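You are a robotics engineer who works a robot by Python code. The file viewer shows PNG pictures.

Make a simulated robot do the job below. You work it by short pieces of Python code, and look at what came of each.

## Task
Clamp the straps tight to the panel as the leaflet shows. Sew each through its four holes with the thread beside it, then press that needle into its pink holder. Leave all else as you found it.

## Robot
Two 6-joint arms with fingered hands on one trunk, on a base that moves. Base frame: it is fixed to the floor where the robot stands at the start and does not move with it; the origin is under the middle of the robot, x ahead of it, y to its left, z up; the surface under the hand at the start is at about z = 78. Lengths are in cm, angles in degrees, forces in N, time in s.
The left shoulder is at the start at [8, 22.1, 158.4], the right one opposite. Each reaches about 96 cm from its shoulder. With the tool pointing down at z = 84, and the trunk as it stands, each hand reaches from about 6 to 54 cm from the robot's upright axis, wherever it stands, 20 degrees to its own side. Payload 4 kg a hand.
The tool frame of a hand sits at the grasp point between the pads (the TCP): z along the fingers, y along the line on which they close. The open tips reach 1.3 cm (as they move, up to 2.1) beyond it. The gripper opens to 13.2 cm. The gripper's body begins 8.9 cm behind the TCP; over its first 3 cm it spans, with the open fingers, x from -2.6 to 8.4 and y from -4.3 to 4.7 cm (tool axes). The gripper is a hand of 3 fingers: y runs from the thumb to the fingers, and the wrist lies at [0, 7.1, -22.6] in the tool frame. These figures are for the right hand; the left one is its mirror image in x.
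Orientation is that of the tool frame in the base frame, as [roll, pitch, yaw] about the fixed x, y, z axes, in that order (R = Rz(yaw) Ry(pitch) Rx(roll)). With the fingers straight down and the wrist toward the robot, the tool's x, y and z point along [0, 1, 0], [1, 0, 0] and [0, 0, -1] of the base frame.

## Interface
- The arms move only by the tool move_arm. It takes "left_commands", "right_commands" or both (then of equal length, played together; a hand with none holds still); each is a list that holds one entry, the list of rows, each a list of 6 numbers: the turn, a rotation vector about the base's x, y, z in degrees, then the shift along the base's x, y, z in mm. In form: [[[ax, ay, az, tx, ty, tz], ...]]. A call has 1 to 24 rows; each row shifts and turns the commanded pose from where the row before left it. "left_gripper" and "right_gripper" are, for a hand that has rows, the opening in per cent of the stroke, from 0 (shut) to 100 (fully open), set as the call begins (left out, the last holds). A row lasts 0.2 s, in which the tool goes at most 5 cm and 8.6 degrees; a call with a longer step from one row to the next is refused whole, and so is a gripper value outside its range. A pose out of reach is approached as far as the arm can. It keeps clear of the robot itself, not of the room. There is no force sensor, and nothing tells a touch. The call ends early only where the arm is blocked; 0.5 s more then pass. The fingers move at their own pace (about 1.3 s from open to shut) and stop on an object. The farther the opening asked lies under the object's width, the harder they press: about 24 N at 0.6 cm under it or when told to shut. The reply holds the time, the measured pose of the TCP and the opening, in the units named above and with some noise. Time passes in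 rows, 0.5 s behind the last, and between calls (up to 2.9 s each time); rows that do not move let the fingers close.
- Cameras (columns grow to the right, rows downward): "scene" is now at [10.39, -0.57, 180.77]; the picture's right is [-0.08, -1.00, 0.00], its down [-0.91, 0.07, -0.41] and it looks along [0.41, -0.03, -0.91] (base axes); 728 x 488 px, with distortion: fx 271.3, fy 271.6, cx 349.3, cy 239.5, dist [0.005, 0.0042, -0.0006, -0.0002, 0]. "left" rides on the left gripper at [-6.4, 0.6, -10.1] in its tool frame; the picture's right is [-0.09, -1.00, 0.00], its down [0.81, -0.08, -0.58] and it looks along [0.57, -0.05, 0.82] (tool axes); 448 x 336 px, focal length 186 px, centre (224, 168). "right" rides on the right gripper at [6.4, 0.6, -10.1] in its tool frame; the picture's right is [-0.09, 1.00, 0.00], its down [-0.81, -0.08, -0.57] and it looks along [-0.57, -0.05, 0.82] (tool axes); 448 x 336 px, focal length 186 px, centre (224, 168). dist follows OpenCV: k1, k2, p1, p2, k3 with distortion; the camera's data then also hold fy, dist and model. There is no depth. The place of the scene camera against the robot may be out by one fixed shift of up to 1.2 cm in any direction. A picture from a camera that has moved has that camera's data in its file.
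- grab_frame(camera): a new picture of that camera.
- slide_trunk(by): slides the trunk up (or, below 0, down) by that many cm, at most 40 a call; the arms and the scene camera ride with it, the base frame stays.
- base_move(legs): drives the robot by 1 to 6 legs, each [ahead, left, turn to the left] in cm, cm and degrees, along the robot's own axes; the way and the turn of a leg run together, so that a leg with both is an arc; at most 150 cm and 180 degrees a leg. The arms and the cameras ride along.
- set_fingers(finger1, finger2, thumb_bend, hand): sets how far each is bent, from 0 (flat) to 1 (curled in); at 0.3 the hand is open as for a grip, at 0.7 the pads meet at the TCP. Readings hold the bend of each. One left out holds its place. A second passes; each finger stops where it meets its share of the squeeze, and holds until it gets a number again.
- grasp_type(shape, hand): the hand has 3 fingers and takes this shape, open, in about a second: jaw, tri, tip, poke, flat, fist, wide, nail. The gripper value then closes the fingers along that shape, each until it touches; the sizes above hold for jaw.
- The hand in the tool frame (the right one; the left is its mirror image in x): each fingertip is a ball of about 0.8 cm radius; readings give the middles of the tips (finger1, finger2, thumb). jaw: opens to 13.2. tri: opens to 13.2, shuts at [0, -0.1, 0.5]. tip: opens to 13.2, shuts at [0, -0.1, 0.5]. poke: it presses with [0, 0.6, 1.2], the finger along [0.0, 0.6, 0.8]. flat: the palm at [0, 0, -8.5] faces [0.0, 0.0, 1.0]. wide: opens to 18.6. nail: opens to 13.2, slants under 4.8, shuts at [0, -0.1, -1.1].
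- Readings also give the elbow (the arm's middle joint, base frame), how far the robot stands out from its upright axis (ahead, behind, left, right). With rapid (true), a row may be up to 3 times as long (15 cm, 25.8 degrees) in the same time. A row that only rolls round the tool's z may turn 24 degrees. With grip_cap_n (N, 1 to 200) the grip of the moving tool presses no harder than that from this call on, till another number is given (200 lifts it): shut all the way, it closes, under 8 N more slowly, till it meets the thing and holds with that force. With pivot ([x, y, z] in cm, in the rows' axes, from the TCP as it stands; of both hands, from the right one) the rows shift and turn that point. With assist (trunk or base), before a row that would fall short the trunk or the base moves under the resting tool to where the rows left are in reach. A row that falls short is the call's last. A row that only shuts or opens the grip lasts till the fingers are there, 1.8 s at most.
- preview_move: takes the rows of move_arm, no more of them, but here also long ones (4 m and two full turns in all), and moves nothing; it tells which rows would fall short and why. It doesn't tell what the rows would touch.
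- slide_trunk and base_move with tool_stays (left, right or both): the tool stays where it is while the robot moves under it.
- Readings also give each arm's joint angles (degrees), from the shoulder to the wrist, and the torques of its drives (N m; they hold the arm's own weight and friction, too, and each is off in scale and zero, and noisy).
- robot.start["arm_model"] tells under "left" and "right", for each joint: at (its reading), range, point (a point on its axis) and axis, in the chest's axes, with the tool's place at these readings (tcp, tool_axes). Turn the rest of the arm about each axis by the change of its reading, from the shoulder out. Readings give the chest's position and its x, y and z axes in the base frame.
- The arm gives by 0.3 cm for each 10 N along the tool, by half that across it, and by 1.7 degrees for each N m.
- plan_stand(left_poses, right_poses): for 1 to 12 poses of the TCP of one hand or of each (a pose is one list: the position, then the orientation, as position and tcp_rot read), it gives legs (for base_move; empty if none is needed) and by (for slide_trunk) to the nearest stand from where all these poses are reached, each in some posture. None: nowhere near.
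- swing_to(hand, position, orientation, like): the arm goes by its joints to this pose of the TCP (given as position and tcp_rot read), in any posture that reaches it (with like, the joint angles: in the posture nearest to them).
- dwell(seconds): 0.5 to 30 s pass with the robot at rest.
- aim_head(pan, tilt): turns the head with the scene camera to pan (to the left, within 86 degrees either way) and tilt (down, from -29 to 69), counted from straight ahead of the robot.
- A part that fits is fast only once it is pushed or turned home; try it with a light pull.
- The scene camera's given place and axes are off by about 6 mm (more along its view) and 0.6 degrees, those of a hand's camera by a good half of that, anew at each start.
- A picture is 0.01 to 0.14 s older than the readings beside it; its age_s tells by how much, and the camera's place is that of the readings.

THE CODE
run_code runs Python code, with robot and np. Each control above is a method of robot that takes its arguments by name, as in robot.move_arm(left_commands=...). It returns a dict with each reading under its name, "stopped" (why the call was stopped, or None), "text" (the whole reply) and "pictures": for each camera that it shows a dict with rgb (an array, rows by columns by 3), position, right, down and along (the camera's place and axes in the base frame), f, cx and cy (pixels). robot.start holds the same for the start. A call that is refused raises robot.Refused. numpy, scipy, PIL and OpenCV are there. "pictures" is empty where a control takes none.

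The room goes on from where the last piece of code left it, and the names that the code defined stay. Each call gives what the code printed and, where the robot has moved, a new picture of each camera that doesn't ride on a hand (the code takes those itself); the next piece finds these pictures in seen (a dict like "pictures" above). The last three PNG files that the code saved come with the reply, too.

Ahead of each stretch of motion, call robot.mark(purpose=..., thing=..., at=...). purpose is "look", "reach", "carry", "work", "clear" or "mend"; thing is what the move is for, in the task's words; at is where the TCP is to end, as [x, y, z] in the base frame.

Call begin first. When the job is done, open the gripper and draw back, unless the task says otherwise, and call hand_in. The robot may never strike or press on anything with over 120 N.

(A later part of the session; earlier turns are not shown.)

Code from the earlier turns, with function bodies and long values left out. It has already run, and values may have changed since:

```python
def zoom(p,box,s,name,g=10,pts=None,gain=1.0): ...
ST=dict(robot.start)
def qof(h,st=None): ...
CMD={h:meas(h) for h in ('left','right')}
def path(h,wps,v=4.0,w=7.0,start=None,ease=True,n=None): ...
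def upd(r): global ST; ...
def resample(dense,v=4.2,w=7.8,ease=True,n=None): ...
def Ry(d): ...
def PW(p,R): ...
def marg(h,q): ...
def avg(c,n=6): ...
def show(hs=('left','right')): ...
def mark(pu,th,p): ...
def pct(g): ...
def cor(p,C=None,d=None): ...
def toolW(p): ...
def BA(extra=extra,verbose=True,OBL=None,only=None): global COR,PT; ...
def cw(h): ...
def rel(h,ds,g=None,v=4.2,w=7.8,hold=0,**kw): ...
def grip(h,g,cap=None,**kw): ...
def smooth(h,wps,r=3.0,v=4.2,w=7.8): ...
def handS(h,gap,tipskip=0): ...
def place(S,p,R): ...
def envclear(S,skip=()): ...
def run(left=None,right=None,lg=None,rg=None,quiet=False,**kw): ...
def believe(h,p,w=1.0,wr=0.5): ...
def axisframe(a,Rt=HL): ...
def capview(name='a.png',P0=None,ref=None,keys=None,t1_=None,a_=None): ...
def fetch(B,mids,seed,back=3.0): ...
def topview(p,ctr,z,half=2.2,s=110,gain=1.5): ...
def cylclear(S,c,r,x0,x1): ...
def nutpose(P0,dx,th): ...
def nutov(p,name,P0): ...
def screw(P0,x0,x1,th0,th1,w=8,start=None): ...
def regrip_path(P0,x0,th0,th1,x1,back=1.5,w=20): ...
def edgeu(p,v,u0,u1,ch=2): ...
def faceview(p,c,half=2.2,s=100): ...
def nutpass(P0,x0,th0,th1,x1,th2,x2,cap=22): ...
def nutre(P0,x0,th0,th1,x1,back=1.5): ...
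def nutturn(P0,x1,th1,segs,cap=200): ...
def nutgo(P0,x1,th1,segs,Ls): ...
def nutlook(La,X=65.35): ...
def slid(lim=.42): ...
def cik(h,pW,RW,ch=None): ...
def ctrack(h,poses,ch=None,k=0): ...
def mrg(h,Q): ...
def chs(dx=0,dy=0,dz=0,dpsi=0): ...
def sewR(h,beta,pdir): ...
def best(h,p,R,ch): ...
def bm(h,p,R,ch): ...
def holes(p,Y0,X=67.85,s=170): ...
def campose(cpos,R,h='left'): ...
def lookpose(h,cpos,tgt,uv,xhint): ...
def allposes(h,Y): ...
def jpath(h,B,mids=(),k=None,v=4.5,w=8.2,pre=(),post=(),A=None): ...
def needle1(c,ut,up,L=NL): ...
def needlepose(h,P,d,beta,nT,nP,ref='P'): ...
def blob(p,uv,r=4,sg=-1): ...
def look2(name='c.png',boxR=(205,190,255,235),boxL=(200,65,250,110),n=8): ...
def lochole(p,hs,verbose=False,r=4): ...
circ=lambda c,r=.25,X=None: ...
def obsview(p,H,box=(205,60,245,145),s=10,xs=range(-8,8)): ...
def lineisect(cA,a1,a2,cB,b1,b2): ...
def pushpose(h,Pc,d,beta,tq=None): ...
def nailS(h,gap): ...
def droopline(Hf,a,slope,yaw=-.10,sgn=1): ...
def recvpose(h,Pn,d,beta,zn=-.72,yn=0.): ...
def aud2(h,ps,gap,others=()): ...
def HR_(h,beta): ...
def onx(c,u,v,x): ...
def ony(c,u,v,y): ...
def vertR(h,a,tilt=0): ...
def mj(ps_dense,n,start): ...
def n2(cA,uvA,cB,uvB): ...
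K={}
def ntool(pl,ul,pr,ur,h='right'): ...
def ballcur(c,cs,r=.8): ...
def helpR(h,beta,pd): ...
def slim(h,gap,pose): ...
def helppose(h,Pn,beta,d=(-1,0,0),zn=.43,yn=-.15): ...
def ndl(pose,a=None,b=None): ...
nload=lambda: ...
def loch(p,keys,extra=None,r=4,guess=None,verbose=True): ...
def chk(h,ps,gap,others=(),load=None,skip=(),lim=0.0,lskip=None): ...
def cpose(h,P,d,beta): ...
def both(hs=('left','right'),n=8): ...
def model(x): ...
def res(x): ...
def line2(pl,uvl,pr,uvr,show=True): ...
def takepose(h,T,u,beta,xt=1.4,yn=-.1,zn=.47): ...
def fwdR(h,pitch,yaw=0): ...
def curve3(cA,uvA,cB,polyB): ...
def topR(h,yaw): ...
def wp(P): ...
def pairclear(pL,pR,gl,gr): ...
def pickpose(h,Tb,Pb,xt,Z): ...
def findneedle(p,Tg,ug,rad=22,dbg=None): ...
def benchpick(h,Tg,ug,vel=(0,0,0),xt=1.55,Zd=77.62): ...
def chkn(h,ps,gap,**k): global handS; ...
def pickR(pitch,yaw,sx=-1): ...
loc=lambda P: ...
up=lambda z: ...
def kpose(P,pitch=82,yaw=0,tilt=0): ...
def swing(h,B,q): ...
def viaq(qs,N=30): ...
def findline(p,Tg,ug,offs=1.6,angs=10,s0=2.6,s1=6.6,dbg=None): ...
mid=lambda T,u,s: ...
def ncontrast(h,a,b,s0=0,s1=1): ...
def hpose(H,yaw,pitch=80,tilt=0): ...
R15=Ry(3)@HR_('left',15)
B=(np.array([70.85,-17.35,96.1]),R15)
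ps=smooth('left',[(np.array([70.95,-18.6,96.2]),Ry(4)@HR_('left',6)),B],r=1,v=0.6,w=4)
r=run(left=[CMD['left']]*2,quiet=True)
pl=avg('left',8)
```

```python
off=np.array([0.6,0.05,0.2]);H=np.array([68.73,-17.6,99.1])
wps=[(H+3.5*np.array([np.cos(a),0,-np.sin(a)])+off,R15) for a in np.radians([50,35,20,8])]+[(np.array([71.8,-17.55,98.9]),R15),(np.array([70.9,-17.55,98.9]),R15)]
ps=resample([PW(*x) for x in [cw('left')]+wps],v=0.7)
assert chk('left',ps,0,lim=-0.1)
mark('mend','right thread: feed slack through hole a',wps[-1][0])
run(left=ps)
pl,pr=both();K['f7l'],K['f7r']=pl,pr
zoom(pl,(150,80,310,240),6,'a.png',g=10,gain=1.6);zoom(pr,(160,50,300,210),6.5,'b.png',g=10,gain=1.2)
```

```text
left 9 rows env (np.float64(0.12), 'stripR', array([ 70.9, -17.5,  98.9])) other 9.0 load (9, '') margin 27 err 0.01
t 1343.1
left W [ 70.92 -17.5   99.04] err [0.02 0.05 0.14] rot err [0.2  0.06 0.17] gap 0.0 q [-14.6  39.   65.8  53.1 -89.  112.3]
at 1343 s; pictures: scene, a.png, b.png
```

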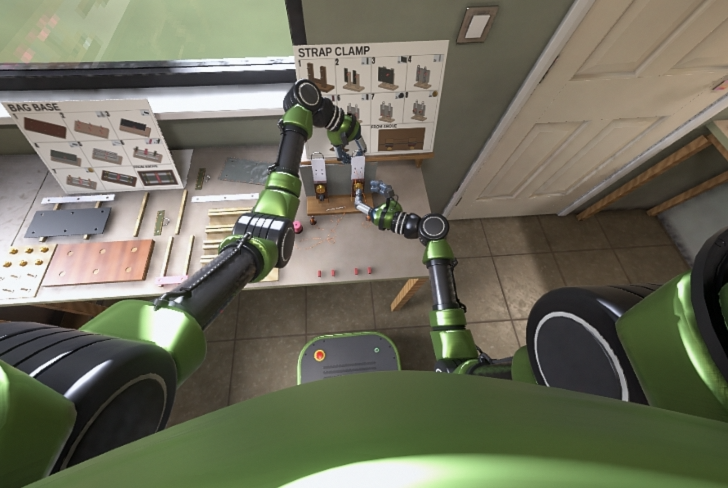

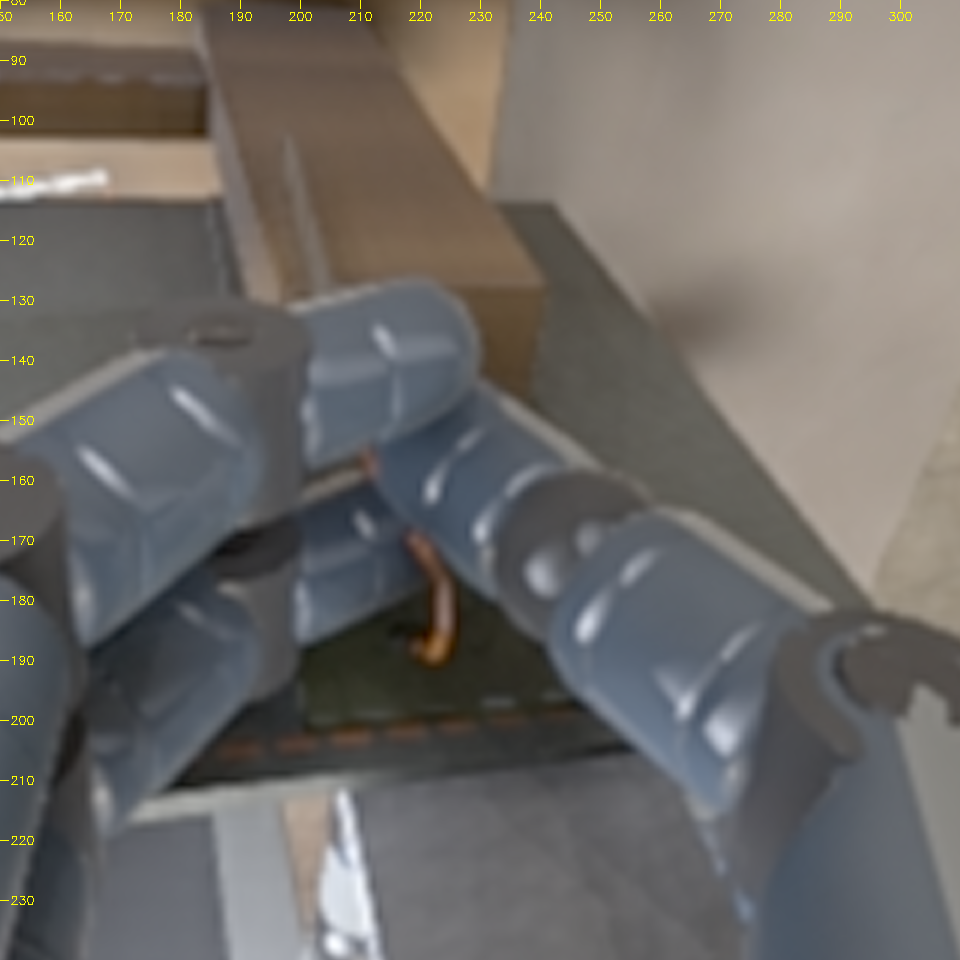

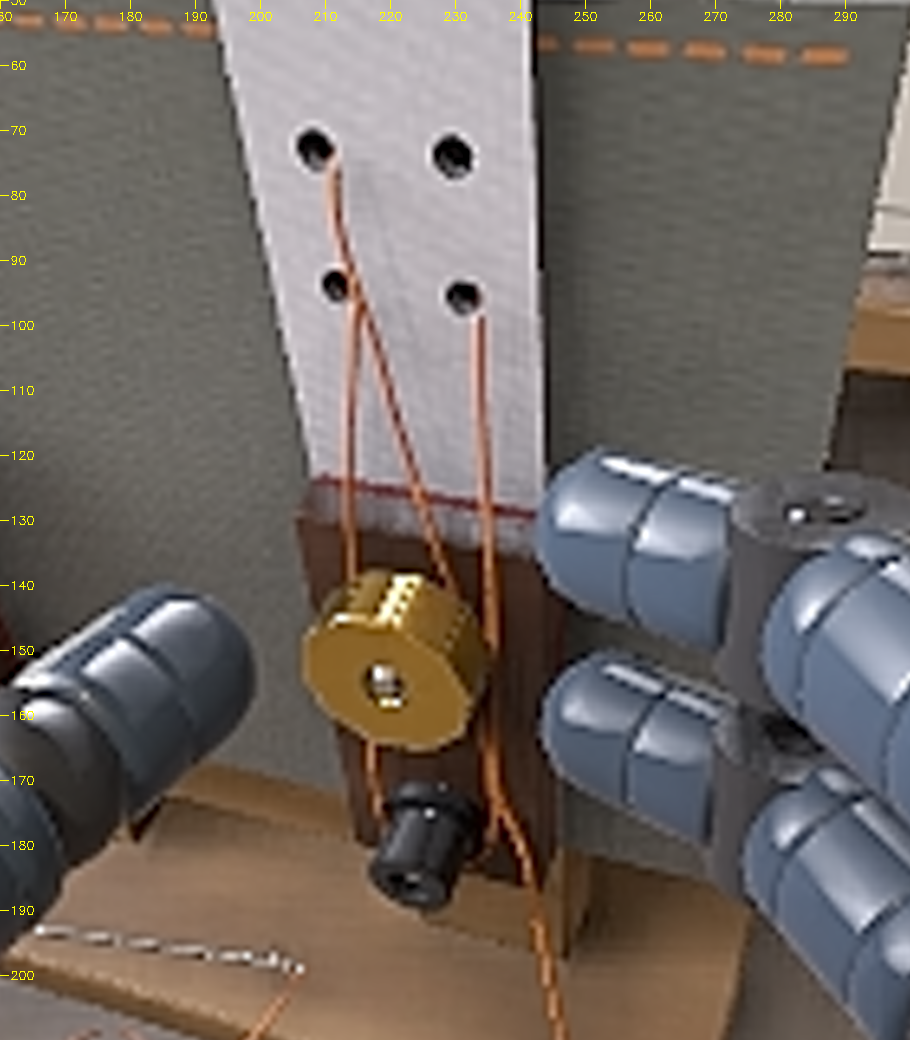

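```python
for pit in (80,85,90,95):
    for yaw in (0,10,20,-10):
        R=fwdR('right',pit,yaw);P=np.array([66.5,-18.5,96.4])
        s=cik('right',P,R);q=min(s,key=lambda q:np.abs(q-qof('right')).sum()) if len(s) else None
        print(pit,yaw,None if q is None else (q.round(0),round(marg('right',q))),envclear(place(handS('right',1.2),P,R)))
o=loch(pr,['sRb'],r=3,verbose=False) if 0 else None
print([k for k in PT])
```

```text
80 0 (array([-15.,  -9., 100.,  70., -26.,  25.]), 47) (np.float64(-0.1310855346461708), 'strapR')
80 10 (array([ -8.,  -8.,  99.,  77., -42.,  17.]), 48) (np.float64(-0.36731872727106496), 'strapR')
80 20 (array([ -2.,  -5.,  96.,  80., -58.,  13.]), 51) (np.float64(-0.5756796545534784), 'strapR')
80 -10 (array([-22.,  -8.,  99.,  40., -11.,  56.]), 48) (np.float64(-0.162106641275652), 'strapR')
85 0 (array([-15.,  -9.,  97.,  85., -24.,   6.]), 50) (np.float64(-0.037268394228976875), 'stackR')
85 10 (array([ -8.,  -8.,  96.,  87., -41.,   4.]), 51) (np.float64(-0.27048731955134575), 'strapR')
85 20 (array([ -2.,  -5.,  93.,  87., -57.,   3.]), 54) (np.float64(-0.4832842007035325), 'strapR')
85 -10 (array([-23.,  -8.,  96.,  76.,  -7.,  17.]), 51) (np.float64(-0.1674893381384337), 'strapR')
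90 0 (array([-15.,  -8.,  93., 102., -25., -13.]), 54) (np.float64(-2.886579864025407e-15), 'stackR')
90 10 (array([ -8.,  -7.,  92.,  96., -41.,  -8.]), 55) (np.float64(-0.1692881337329013), 'strapR')
90 20 (array([ -2.,  -4.,  89.,  93., -58.,  -6.]), 57) (np.float64(-0.3867210614996808), 'strapR')
90 -10 (array([-23.,  -7.,  92., 129.,  -9., -39.]), 35) (np.float64(-0.1692881337329013), 'strapR')
95 0 (array([-15.,  -7.,  89., 117., -27., -31.]), 47) (np.float64(-0.03276034638121961), 'strapR')
95 10 (array([ -8.,  -6.,  88., 105., -43., -20.]), 59) (np.float64(-0.27048731955134575), 'strapR')
95 20 (array([ -2.,  -4.,  85., 100., -59., -16.]), 56) (np.float64(-0.4832842007035325), 'strapR')
95 -10 (array([-23.,  -7.,  88., 151., -14., -65.]), 13) (np.float64(-0.1674893381384337), 'strapR')
['JBL', 'JFL', 'JFR', 'LlB', 'LlT', 'LpBR', 'LpFL', 'LpFR', 'LuB', 'LuT', 'RlB', 'RlT', 'RpBL', 'RpBR', 'RpF0', 'RpFL', 'RpFR', 'RuB', 'RuT', 'b1TL', 'b1TR', 'b1u', 'b2TL', 'b2u', 'c1', 'c2', 'g1TL', 'g1TR', 'g1a', 'g1b', 'g1c', 'g1d', 'g1u', 'g2TL', 'g2TR', 'g2a', 'g2b', 'g2c', 'g2d', 'g2u', 'hL', 'hR', 'n1', 'n2', 'pTL', 'pTR', 'pa', 'pb', 'pc', 'pd', 'r1TR', 'r2TL', 'r2TR', 'r2u', 'rackFL', 'railB', 'railF', 'railFR', 's9BR', 's9TL', 's9TR', 's9a', 's9b', 's9c', 's9d', 's9l', 's9u', 'w1TL', 'w1TR', 'w1a', 'w1b', 'w1c', 'w1d', 'w1u', 'w2TL', 'w2TR', 'sRc', 'sRd', 'sLc', 'sLd', 'sRa', 'sRb', 'sLa', 'sLb', 'LpBL', 'bRa', 'bRb', 'bRc', 'bRd', 'RpF_L', 'RpF_R', 'RpB_L', 'RpB_R', 'RsL', 'RsR', 'bLa', 'bLb', 'bLc', 'bLd', 'LsL', 'LsR', 'LpF_L', 'LpF_R', 'LpB_L', 'LpB_R']
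at 1343 s; pictures: none, as the robot has not moved
```

```python
R90=fwdR('right',90,0)
B=(np.array([63.6,-18.5,96.5]),R90)
ps=smooth('right',[B],v=2,w=6)
assert chk('right',ps,3.0)
mark('mend','right thread: a-strand of the front loop',B[0])
run(right=ps,rg=pct(2.0),grip_cap_n=7)
pr=avg('right',8);K['f8r']=pr
zoom(pr,(160,60,300,220),6.5,'b.png',g=10,gain=1.2)
for p in (K['f7r'],pr):
    o=loch(p,['sRb','RsL'][:1]+['sRa','sRc','sRd'],r=3);print(toolW(p)[0])
```

```text
right 6 rows env (np.float64(1.16), 'nutR', array([ 63.6, -18.5,  96.5])) other 9.0 load (9, '') margin 41 err 0.01
t 1345.0
right W [ 63.48 -18.47  96.47] err [-0.12  0.03 -0.03] rot err [-0.23  0.01 -0.06] gap 2.01 q [-17.9 -13.3  98.  103.7 -21.8 -15. ]
locate [ 0.05 -0.02  0.07  0.03 -0.03 -0.03] res px [ 0.  -0.   0.2  0.  -0.1 -0.1 -0.  -0.1]
[ 61.82 -20.78  96.74]
locate [ 0.03 -0.07  0.06 -0.01 -0.03 -0.03] res px [ 0.  -0.1 -0.2  0.3  0.2 -0.2  0.2 -0.3]
[ 63.52 -18.53  96.52]
at 1345 s; pictures: scene, b.png
```

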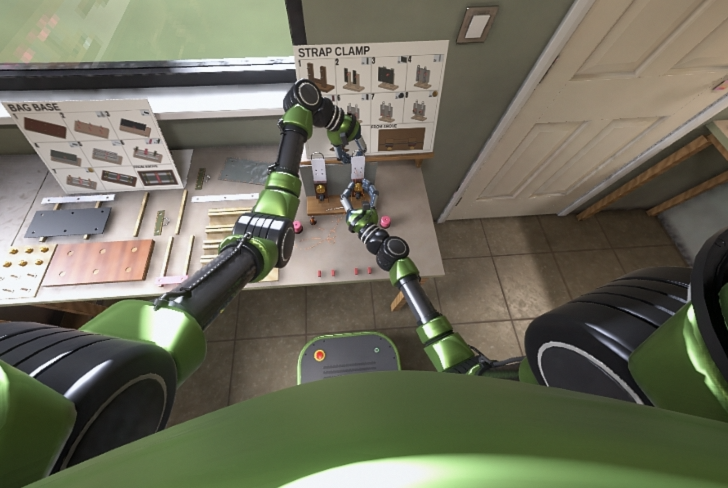

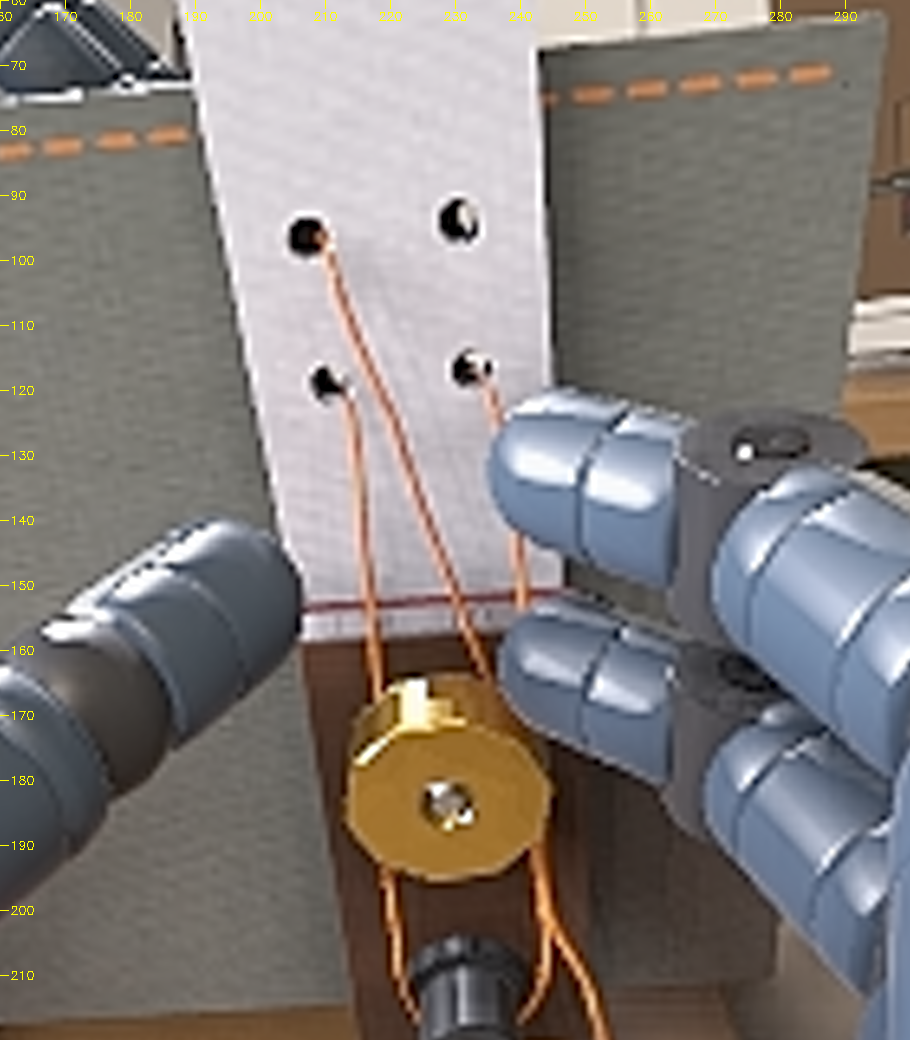

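```python
def ridge(p,pts,n=None,half=3):
    """sub-pixel centre of the orange thread near a polyline, one point per row"""
    a=p['rgb'];sc=np.clip(a[...,0]-a[...,2]-10,0,None);pts=np.array(pts,float);out=[]
    for v in range(int(pts[0,1]),int(pts[-1,1])+1):
        u=np.interp(v,pts[:,1],pts[:,0]);us=np.arange(int(round(u))-half,int(round(u))+half+1);w=sc[v,us];w=np.clip(w-w.min(),0,None)**2
        if w.sum()>0: out.append(((us*w).sum()/w.sum(),v))
    return np.array(out)
A1=ridge(K['f7r'],[(211.5,77),(212.3,85),(215.5,96),(229,139)],half=2);A2=ridge(pr,[(211,100),(218,119),(231,153),(234,162)],half=2)
C1=ridge(K['f7r'],[(214.6,102),(213.8,115),(214,138)],half=2);C2=ridge(pr,[(214,124),(215.5,135),(217.8,162)],half=2)
print('a');Sa=curve3(cor(pr),A2[::6],cor(K['f7r']),A1[::3]);print('c');Sc=curve3(cor(pr),C2[::6],cor(K['f7r']),C1[::3])
```

```text
a
[ 67.65 -17.88  98.97] 0.2
[ 67.37 -17.98  98.58] 0.1
[ 67.24 -18.11  98.14] 0.0
[ 67.07 -18.27  97.71] 0.0
[ 66.91 -18.45  97.26] 0.0
[ 66.95 -18.56  96.72] 0.1
[ 66.88 -18.67  96.21] 0.0
[ 66.82 -18.81  95.67] 0.0
[ 66.71 -18.97  95.14] 0.1
[ 66.66 -19.13  94.56] 0.0
[ 66.6  -19.3   93.97] 0.1
c
[ 67.5  -17.9   97.07] 2.6
[ 67.37 -17.92  96.59] 0.0
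[ 67.19 -17.92  96.12] 0.0
[ 66.94 -17.92  95.69] 0.0
[ 66.7  -17.93  95.24] 0.0
[ 66.58 -17.93  94.72] 0.1
[ 66.46 -17.92  94.18] 0.0
at 1345 s; pictures: none, as the robot has not moved
```

```python
D1=ridge(K['f7r'],[(234,100),(235,130),(235.6,146)],half=2);D2=np.vstack([ridge(pr,[(235,121),(236.5,126)],half=2),ridge(pr,[(239.3,144),(240,152)],half=2)])
print('d');Sd=curve3(cor(pr),D2[::3],cor(K['f7r']),D1[::3])
believe('right',pr)
B=(np.array([65.2,-18.68,96.5]),R90)
ps=path('right',[PW(*B)],v=0.8)
assert chk('right',ps,1.0)
run(right=ps,rg=pct(0.7),grip_cap_n=7)
pr=avg('right',8);K['f9r']=pr
zoom(pr,(170,80,290,200),8,'b.png',g=10,gain=1.2,pts=None)
print(ST['right_fingertips'])
```

```text
d
[ 67.65 -19.7   97.11] 0.1
[ 67.5  -19.73  96.91] 0.0
[ 66.97 -19.91  95.31] 0.1
[ 66.87 -19.93  95.07] 0.0
[ 66.85 -19.96  94.78] 0.0
right 4 rows env (np.float64(0.63), 'nutR', array([ 65.2, -18.7,  96.5])) other 9.0 load (9, '') margin 50 err 0.00
t 1349.2
right W [ 65.07 -18.54  96.51] err [-0.13  0.14  0.01] rot err [-0.19  0.05 -0.04] gap 0.65 q [-16.5 -11.   96.  102.2 -23.1 -13.5]
[[1.23, 1.06, 0.44], [-1.25, 1.11, 0.51], [-0.05, -1.29, 0.44]]
at 1349 s; pictures: scene, b.png
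```

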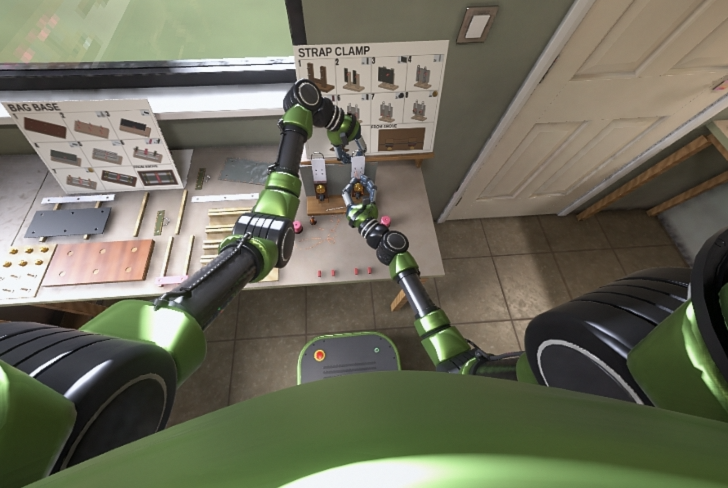

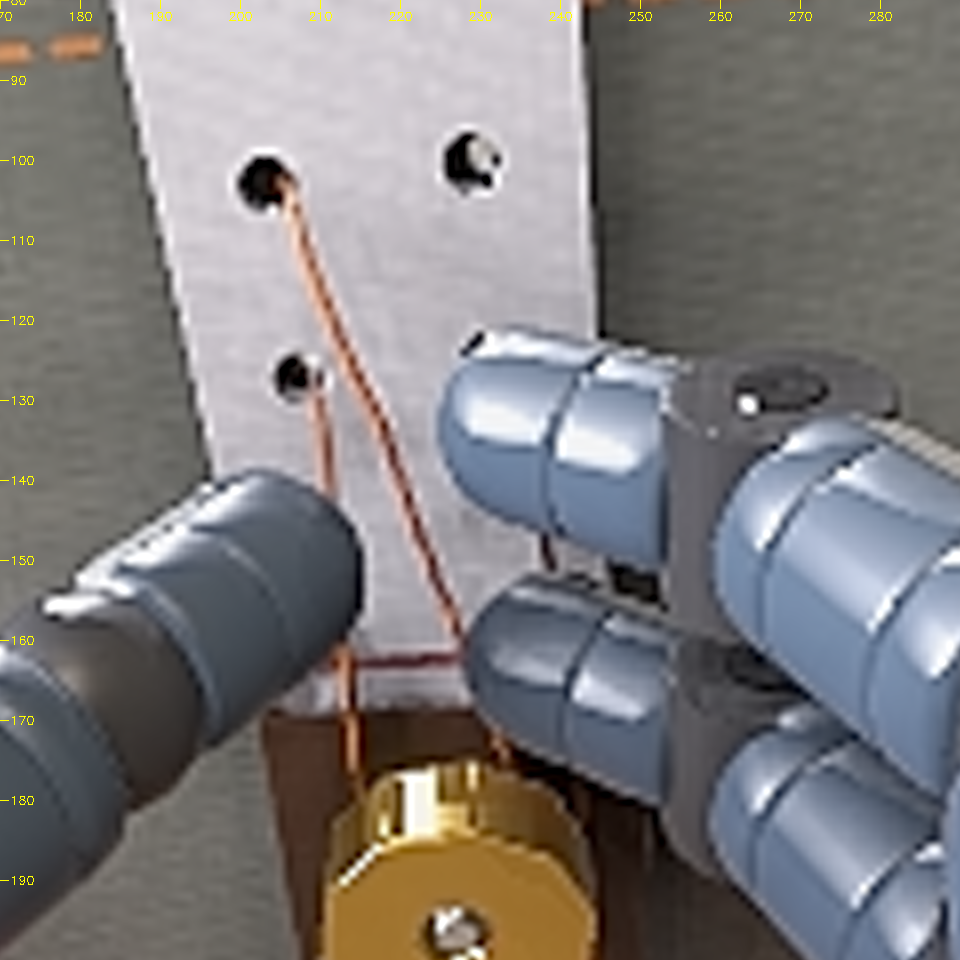

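```python
o=loch(pr,['sRa','sRb','sRc'],r=4);t=toolW(pr)[0];print(t)
believe('right',pr)
B=(np.array([66.68,-18.65,96.48]),R90)
run(right=path('right',[PW(*B)],v=0.5),quiet=True)
pr=avg('right',6);K['f10r']=pr
zoom(pr,(170,80,290,200),8,'a.png',g=10,gain=1.2)
o=loch(pr,['sRa','sRb'],r=4);print(toolW(pr)[0]);show(['right'])
```

```text
locate [ 0.03 -0.14  0.03  0.02 -0.01 -0.04] res px [ 0.2  0.3  0.  -0.1  0.1 -0.3]
[ 65.1  -18.68  96.54]
locate [ 0.03 -0.06  0.05  0.   -0.   -0.01] res px [ 0.3  0.1 -0.1 -0.3]
[ 66.36 -18.56  96.52]
right W [ 66.33 -18.51  96.47] err [-0.35  0.14 -0.01] rot err [ 0.37 -0.02  0.26] gap 0.68 q [-15.8  -8.9  93.9 102.5 -24.2 -13.4]
at 1355 s; pictures: scene, a.png
```

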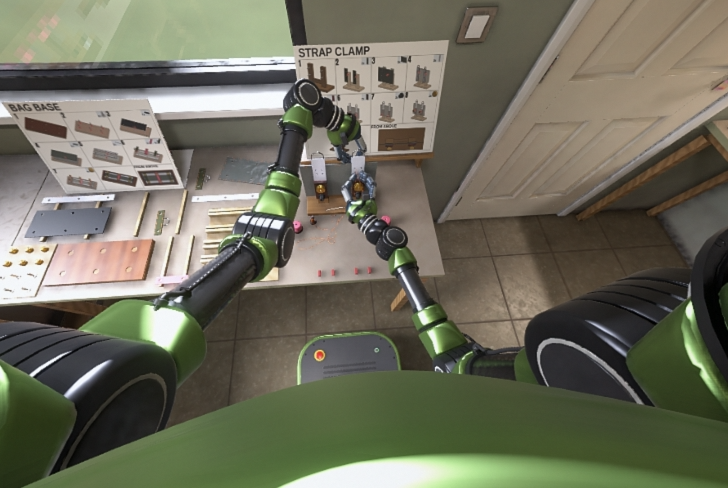

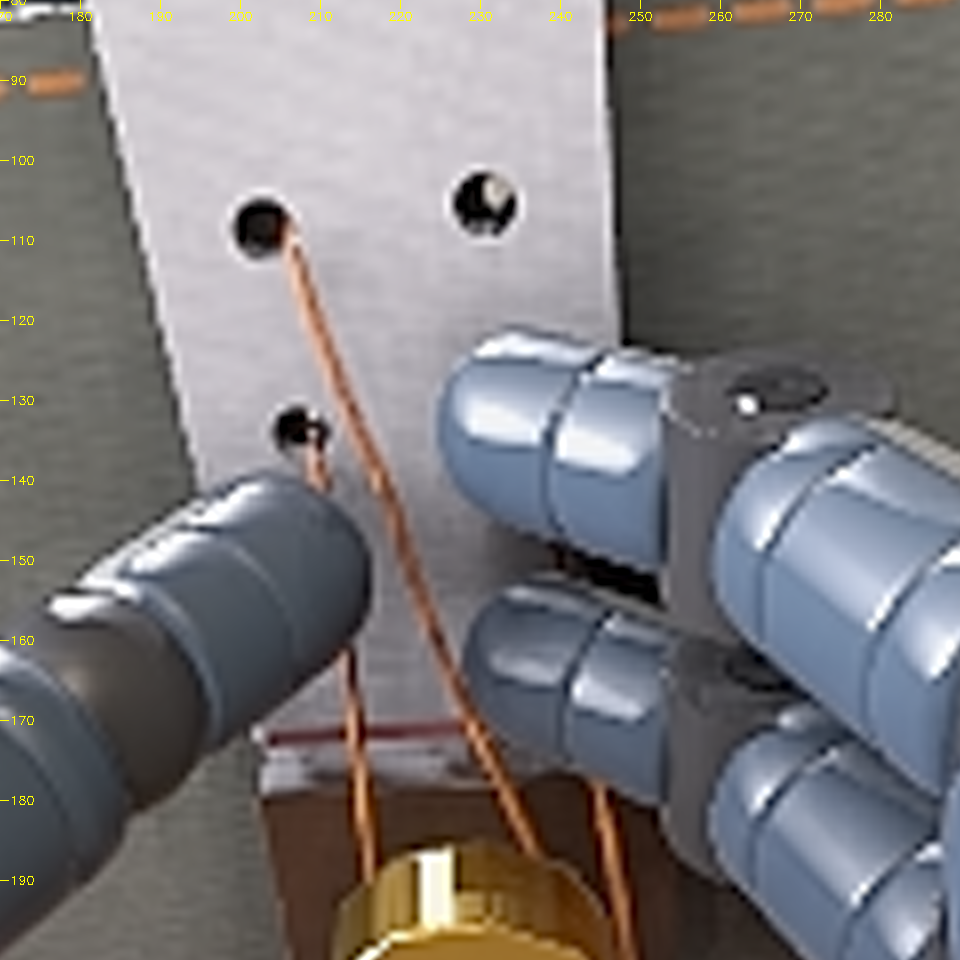

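```python
p,R=cw('right')
run(right=[PW(p+[0.2,0,0],R)]);
grip('right',0,cap=7)
run(right=[CMD['right']]*2,quiet=True);print(ST['right_fingertips']);show(['right'])
pr=avg('right',6);K['f11r']=pr
zoom(pr,(170,80,290,200),8,'a.png',g=10,gain=1.2)
```

```text
t 1358.0
right W [ 66.49 -18.48  96.37] err [-0.39  0.17 -0.11] rot err [ 0.38 -0.06  0.26] gap 0.82 q [-15.7  -8.9  93.7 102.5 -24.3 -13.4]
t 1358.8 gap 0.0 [[1.23, 0.76, 0.47], [-1.21, 0.32, 0.5], [0.01, -0.94, 0.45]] [0.7, 0.72, 0.71]
[[1.22, 0.41, 0.44], [-1.22, 0.33, 0.41], [-0.04, -0.63, 0.3]]
right W [ 66.42 -18.46  96.46] err [-0.46  0.19 -0.02] rot err [0.35 0.11 0.34] gap 0.0 q [-15.7  -8.8  93.6 102.2 -24.3 -13. ]
at 1360 s; pictures: scene, a.png
```

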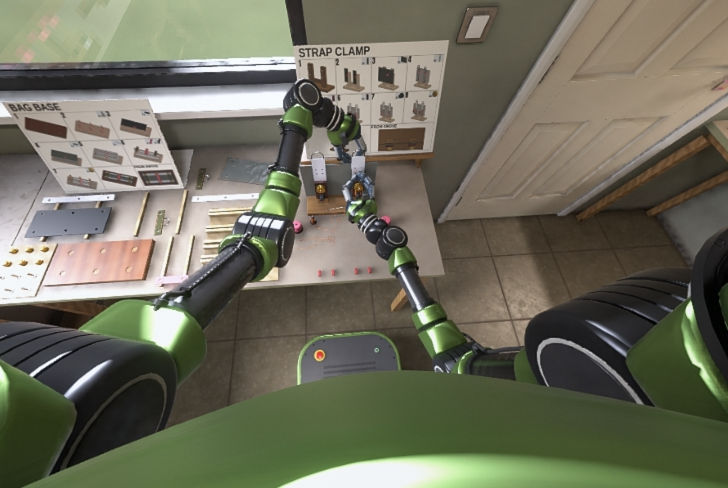

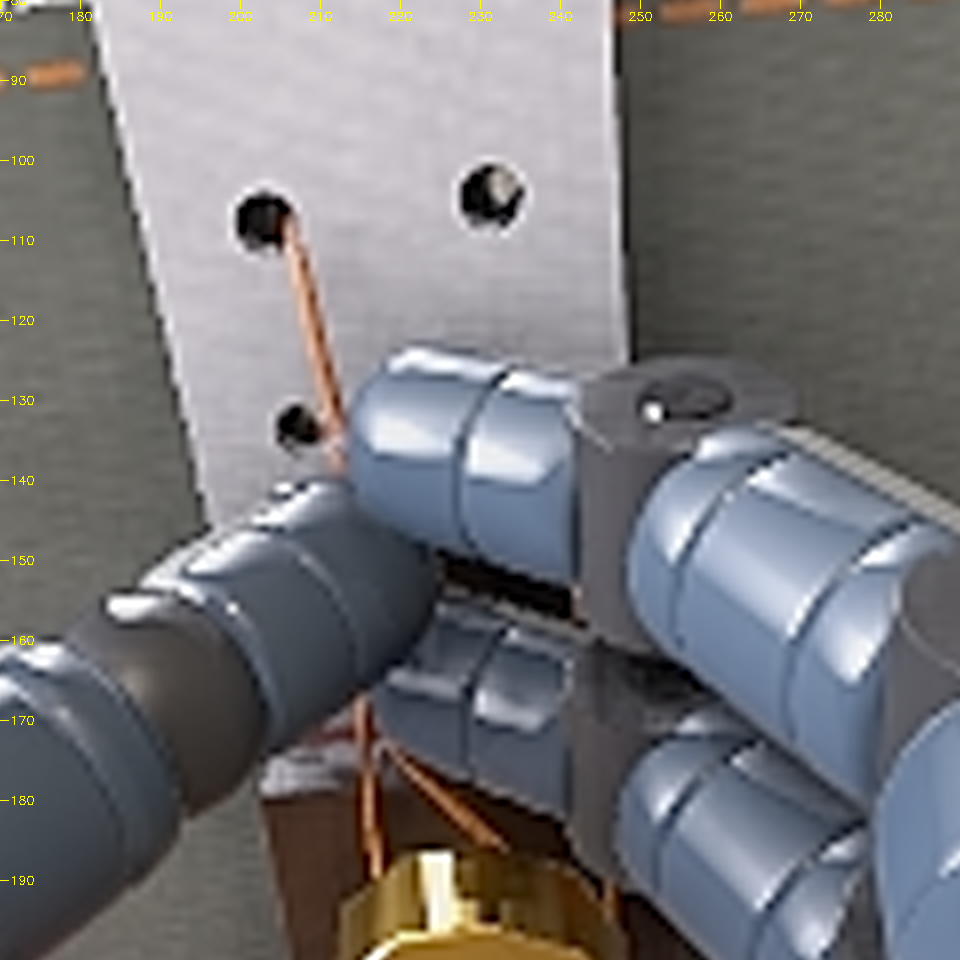

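```python
rel('right',[(-1.7,-0.3,0)],v=0.6)
pr=avg('right',6);K['f12r']=pr
zoom(pr,(170,80,290,220),7,'a.png',g=10,gain=1.2);print(ST['right_fingertips'])
```

```text
t 1363.8
right W [ 65.18 -18.91  96.52] err [0.   0.04 0.04] rot err [0.38 0.12 0.07] gap 0.0 q [-16.  -10.9  95.8 103.  -23.7 -13.8]
[[1.25, 0.38, 0.41], [-1.17, 0.26, 0.48], [-0.04, -0.63, 0.3]]
at 1364 s; pictures: scene, a.png
```

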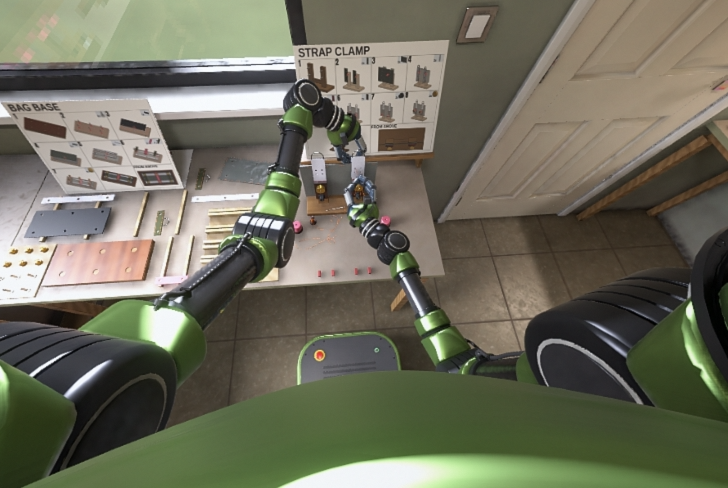

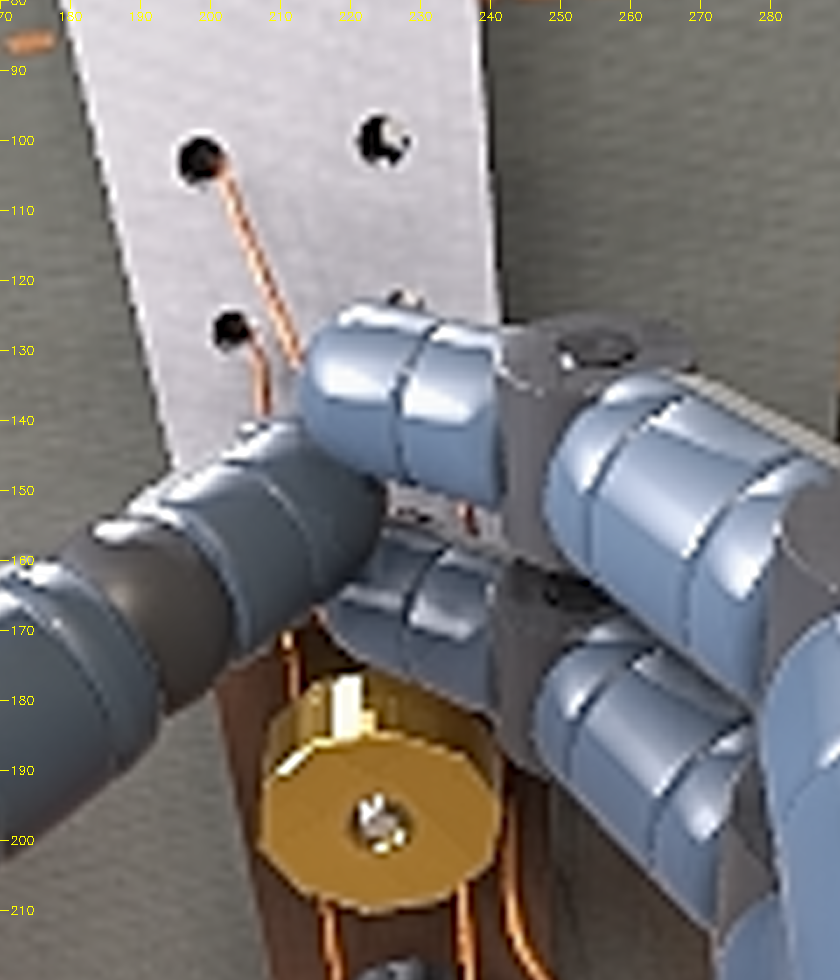

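```python
wps=[((64.7,-20.6,95.9),R90),((63.6,-20.7,95.0),R90),((62.9,-19.6,94.6),R90)]
ps=smooth('right',wps,r=0.8,v=0.7)
assert chk('right',ps,0,lim=0.0)
pLo=path('left',[PW(np.array([71.6,-17.5,99.0]),R15)],n=2)
run(left=[CMD['left']]*2+pLo,lg=pct(2.2),quiet=True)
run(right=ps)
pl,pr=both(n=6);K['f13l'],K['f13r']=pl,pr
zoom(pl,(150,80,310,240),6,'b.png',g=10,gain=1.6);zoom(pr,(130,50,300,240),5.5,'a.png',g=10,gain=1.2);print(ST['right_fingertips'])
```

```text
right 8 rows env (np.float64(0.43), 'nutR', array([ 64.9, -19.8,  96.2])) other 9.0 load (9, '') margin 52 err 0.01
t 1370.8
right W [ 62.87 -19.52  94.38] err [-0.03  0.08 -0.22] rot err [ 0.34  0.09 -0.14] gap 0.0 q [-16.2 -13.8  95.  111.1 -24.6 -22.7]
[[1.25, 0.38, 0.41], [-1.17, 0.26, 0.48], [-0.04, -0.63, 0.3]]
at 1371 s; pictures: scene, b.png, a.png
```

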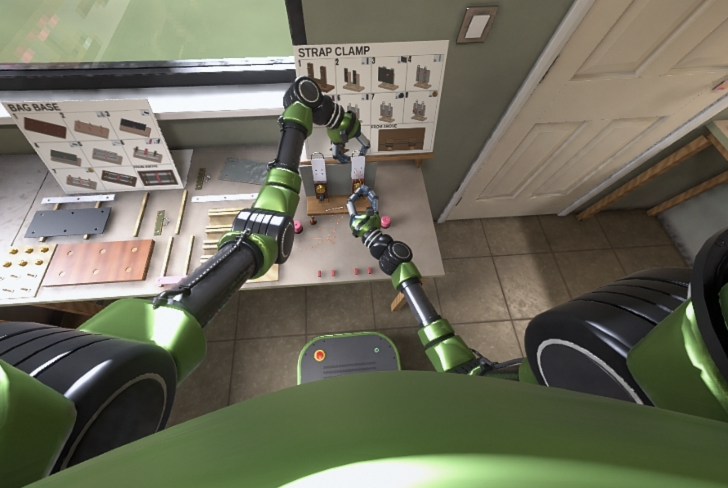

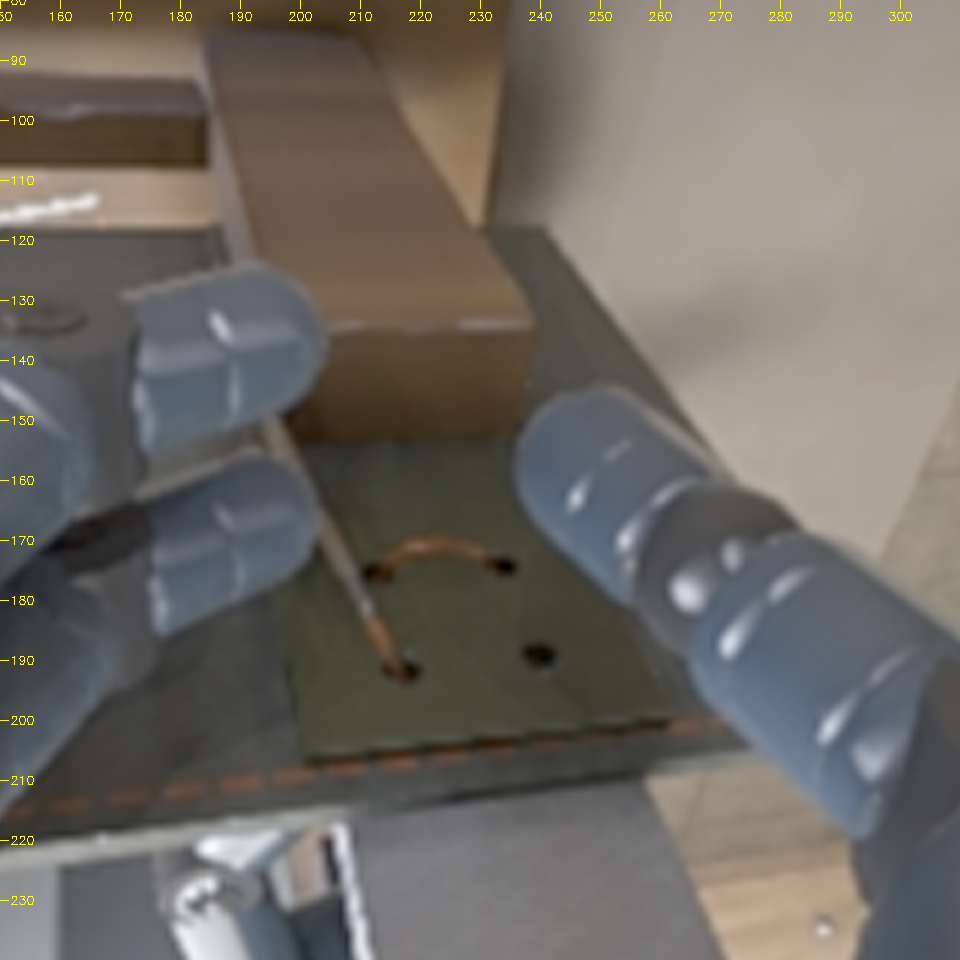

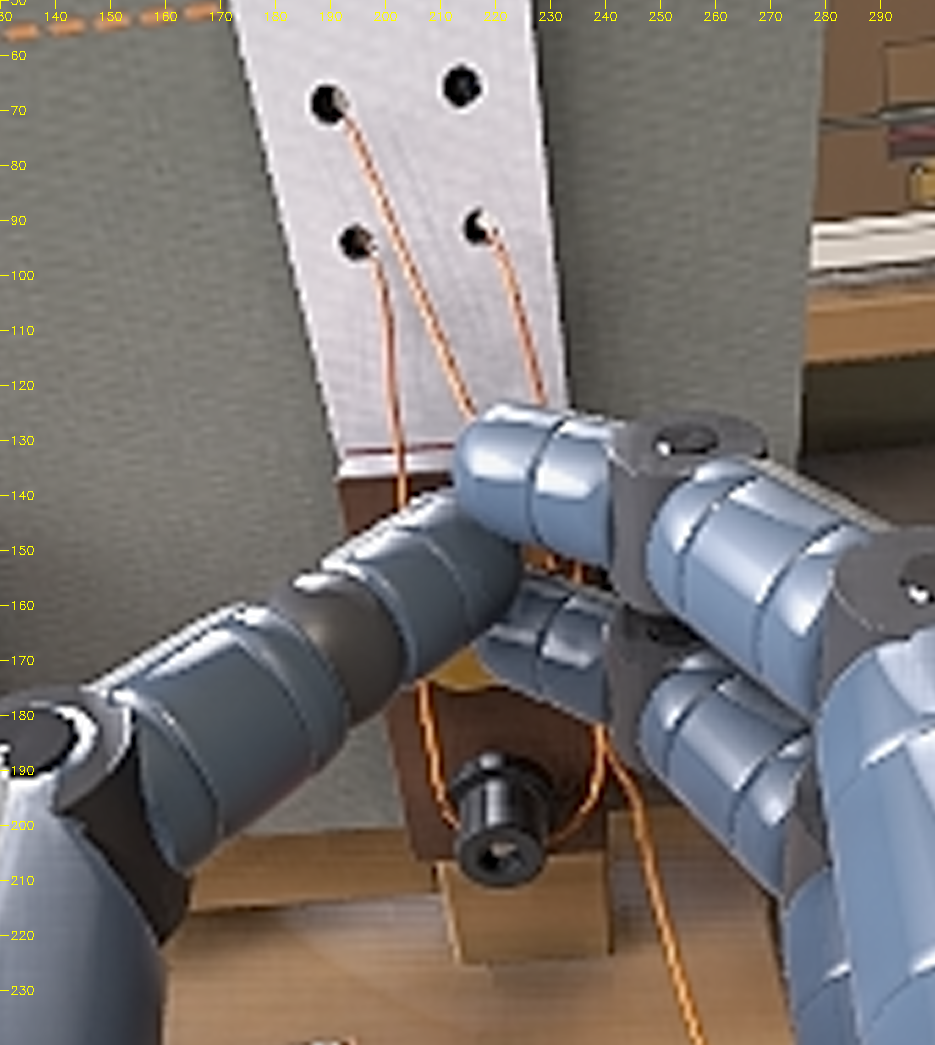

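```python
Rn=fwdR('right',85,20)
B=(np.array([62.6,-21.2,93.6]),Rn)
ps=smooth('right',[B],v=1.5,w=6)
assert chk('right',ps,4.0)
run(right=ps,rg=pct(4.0))
pl,pr=both(n=6);K['f14l'],K['f14r']=pl,pr
zoom(pl,(150,80,310,240),6,'b.png',g=10,gain=1.6);zoom(pr,(140,30,310,240),5,'a.png',g=10,gain=1.2)
```

```text
right 5 rows env (np.float64(1.26), 'nutR', array([ 62.9, -19.7,  94.5])) other 9.0 load (9, '') margin 52 err 0.00
t 1375.3
right W [ 62.57 -21.    93.56] err [-0.03  0.2  -0.04] rot err [ 0.26  0.19 -0.14] gap 3.95 q [  2.1 -10.8  94.1  89.7 -61.1  -2.5]
at 1375 s; pictures: scene, b.png, a.png
```

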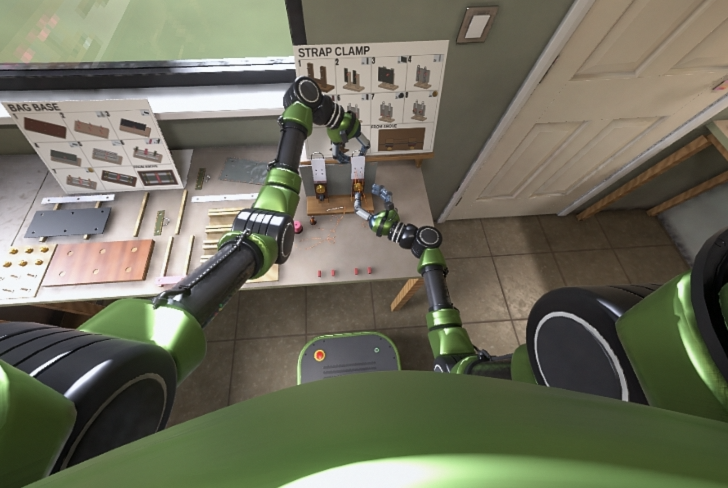

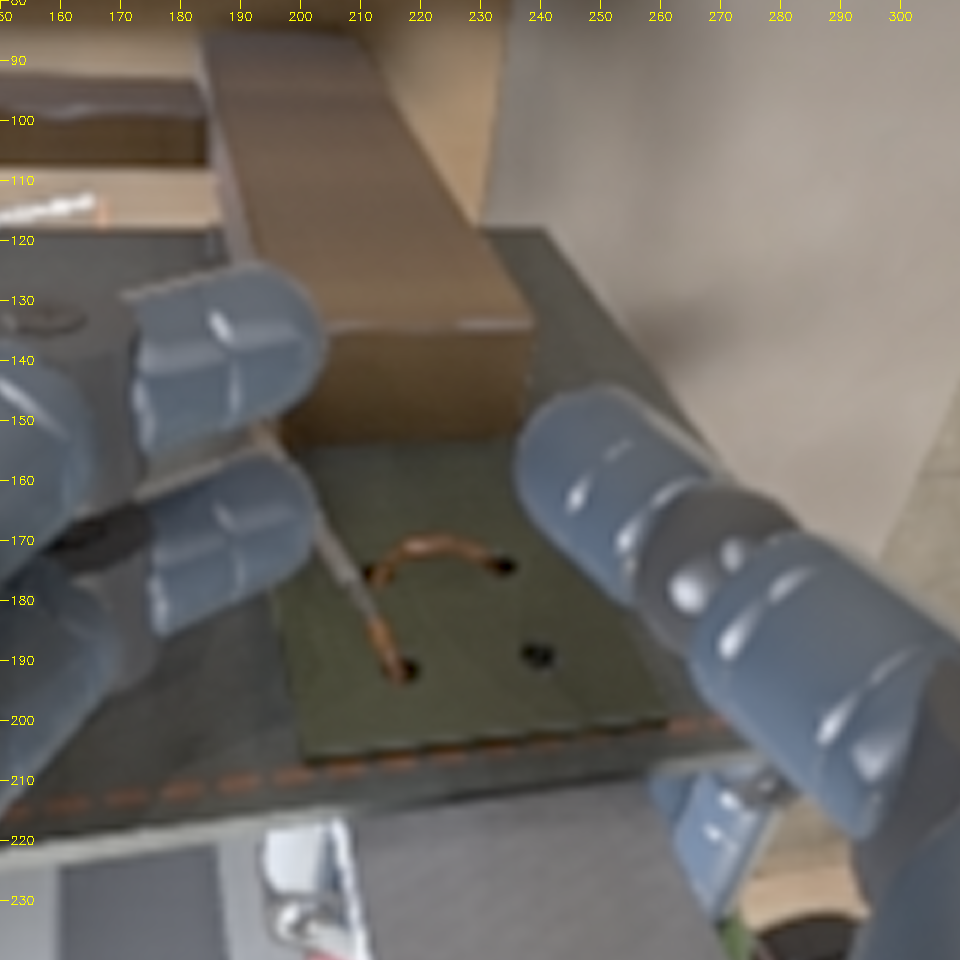

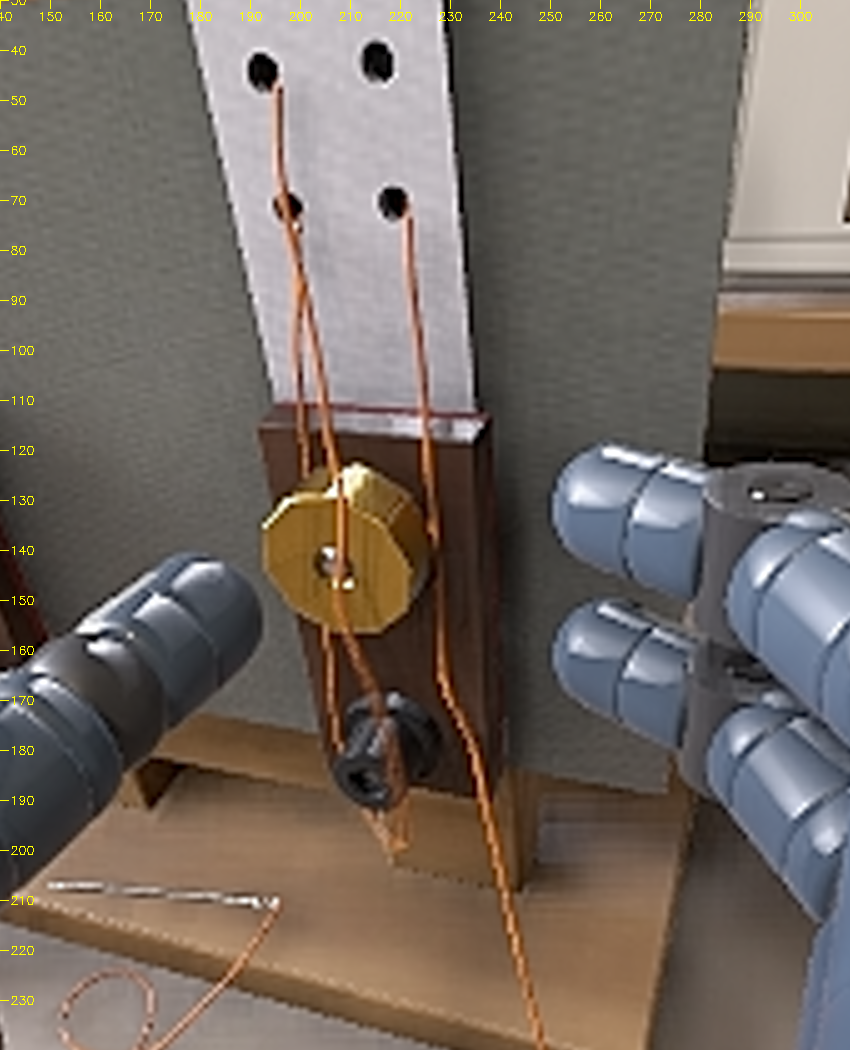

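```python
pl,pr=both(n=6);K['f15l'],K['f15r']=pl,pr
zoom(pl,(150,80,310,240),6,'b.png',g=10,gain=1.6);zoom(pr,(160,30,270,220),5.5,'a.png',g=10,gain=1.2)
ps_=avg('scene',12);zoom(ps_,(335,160,385,215),16,'c.png',g=5,gain=1.1)
o=loch(pr,['sRb','sRd'],r=4);print(toolW(pr)[0])
```

```text
locate [ 0.05 -0.11  0.03  0.05  0.01 -0.06] res px [ 0.2  0.   0.1 -0.1]
[ 62.62 -21.15  93.61]
at 1380 s; pictures: b.png, a.png, c.png
```

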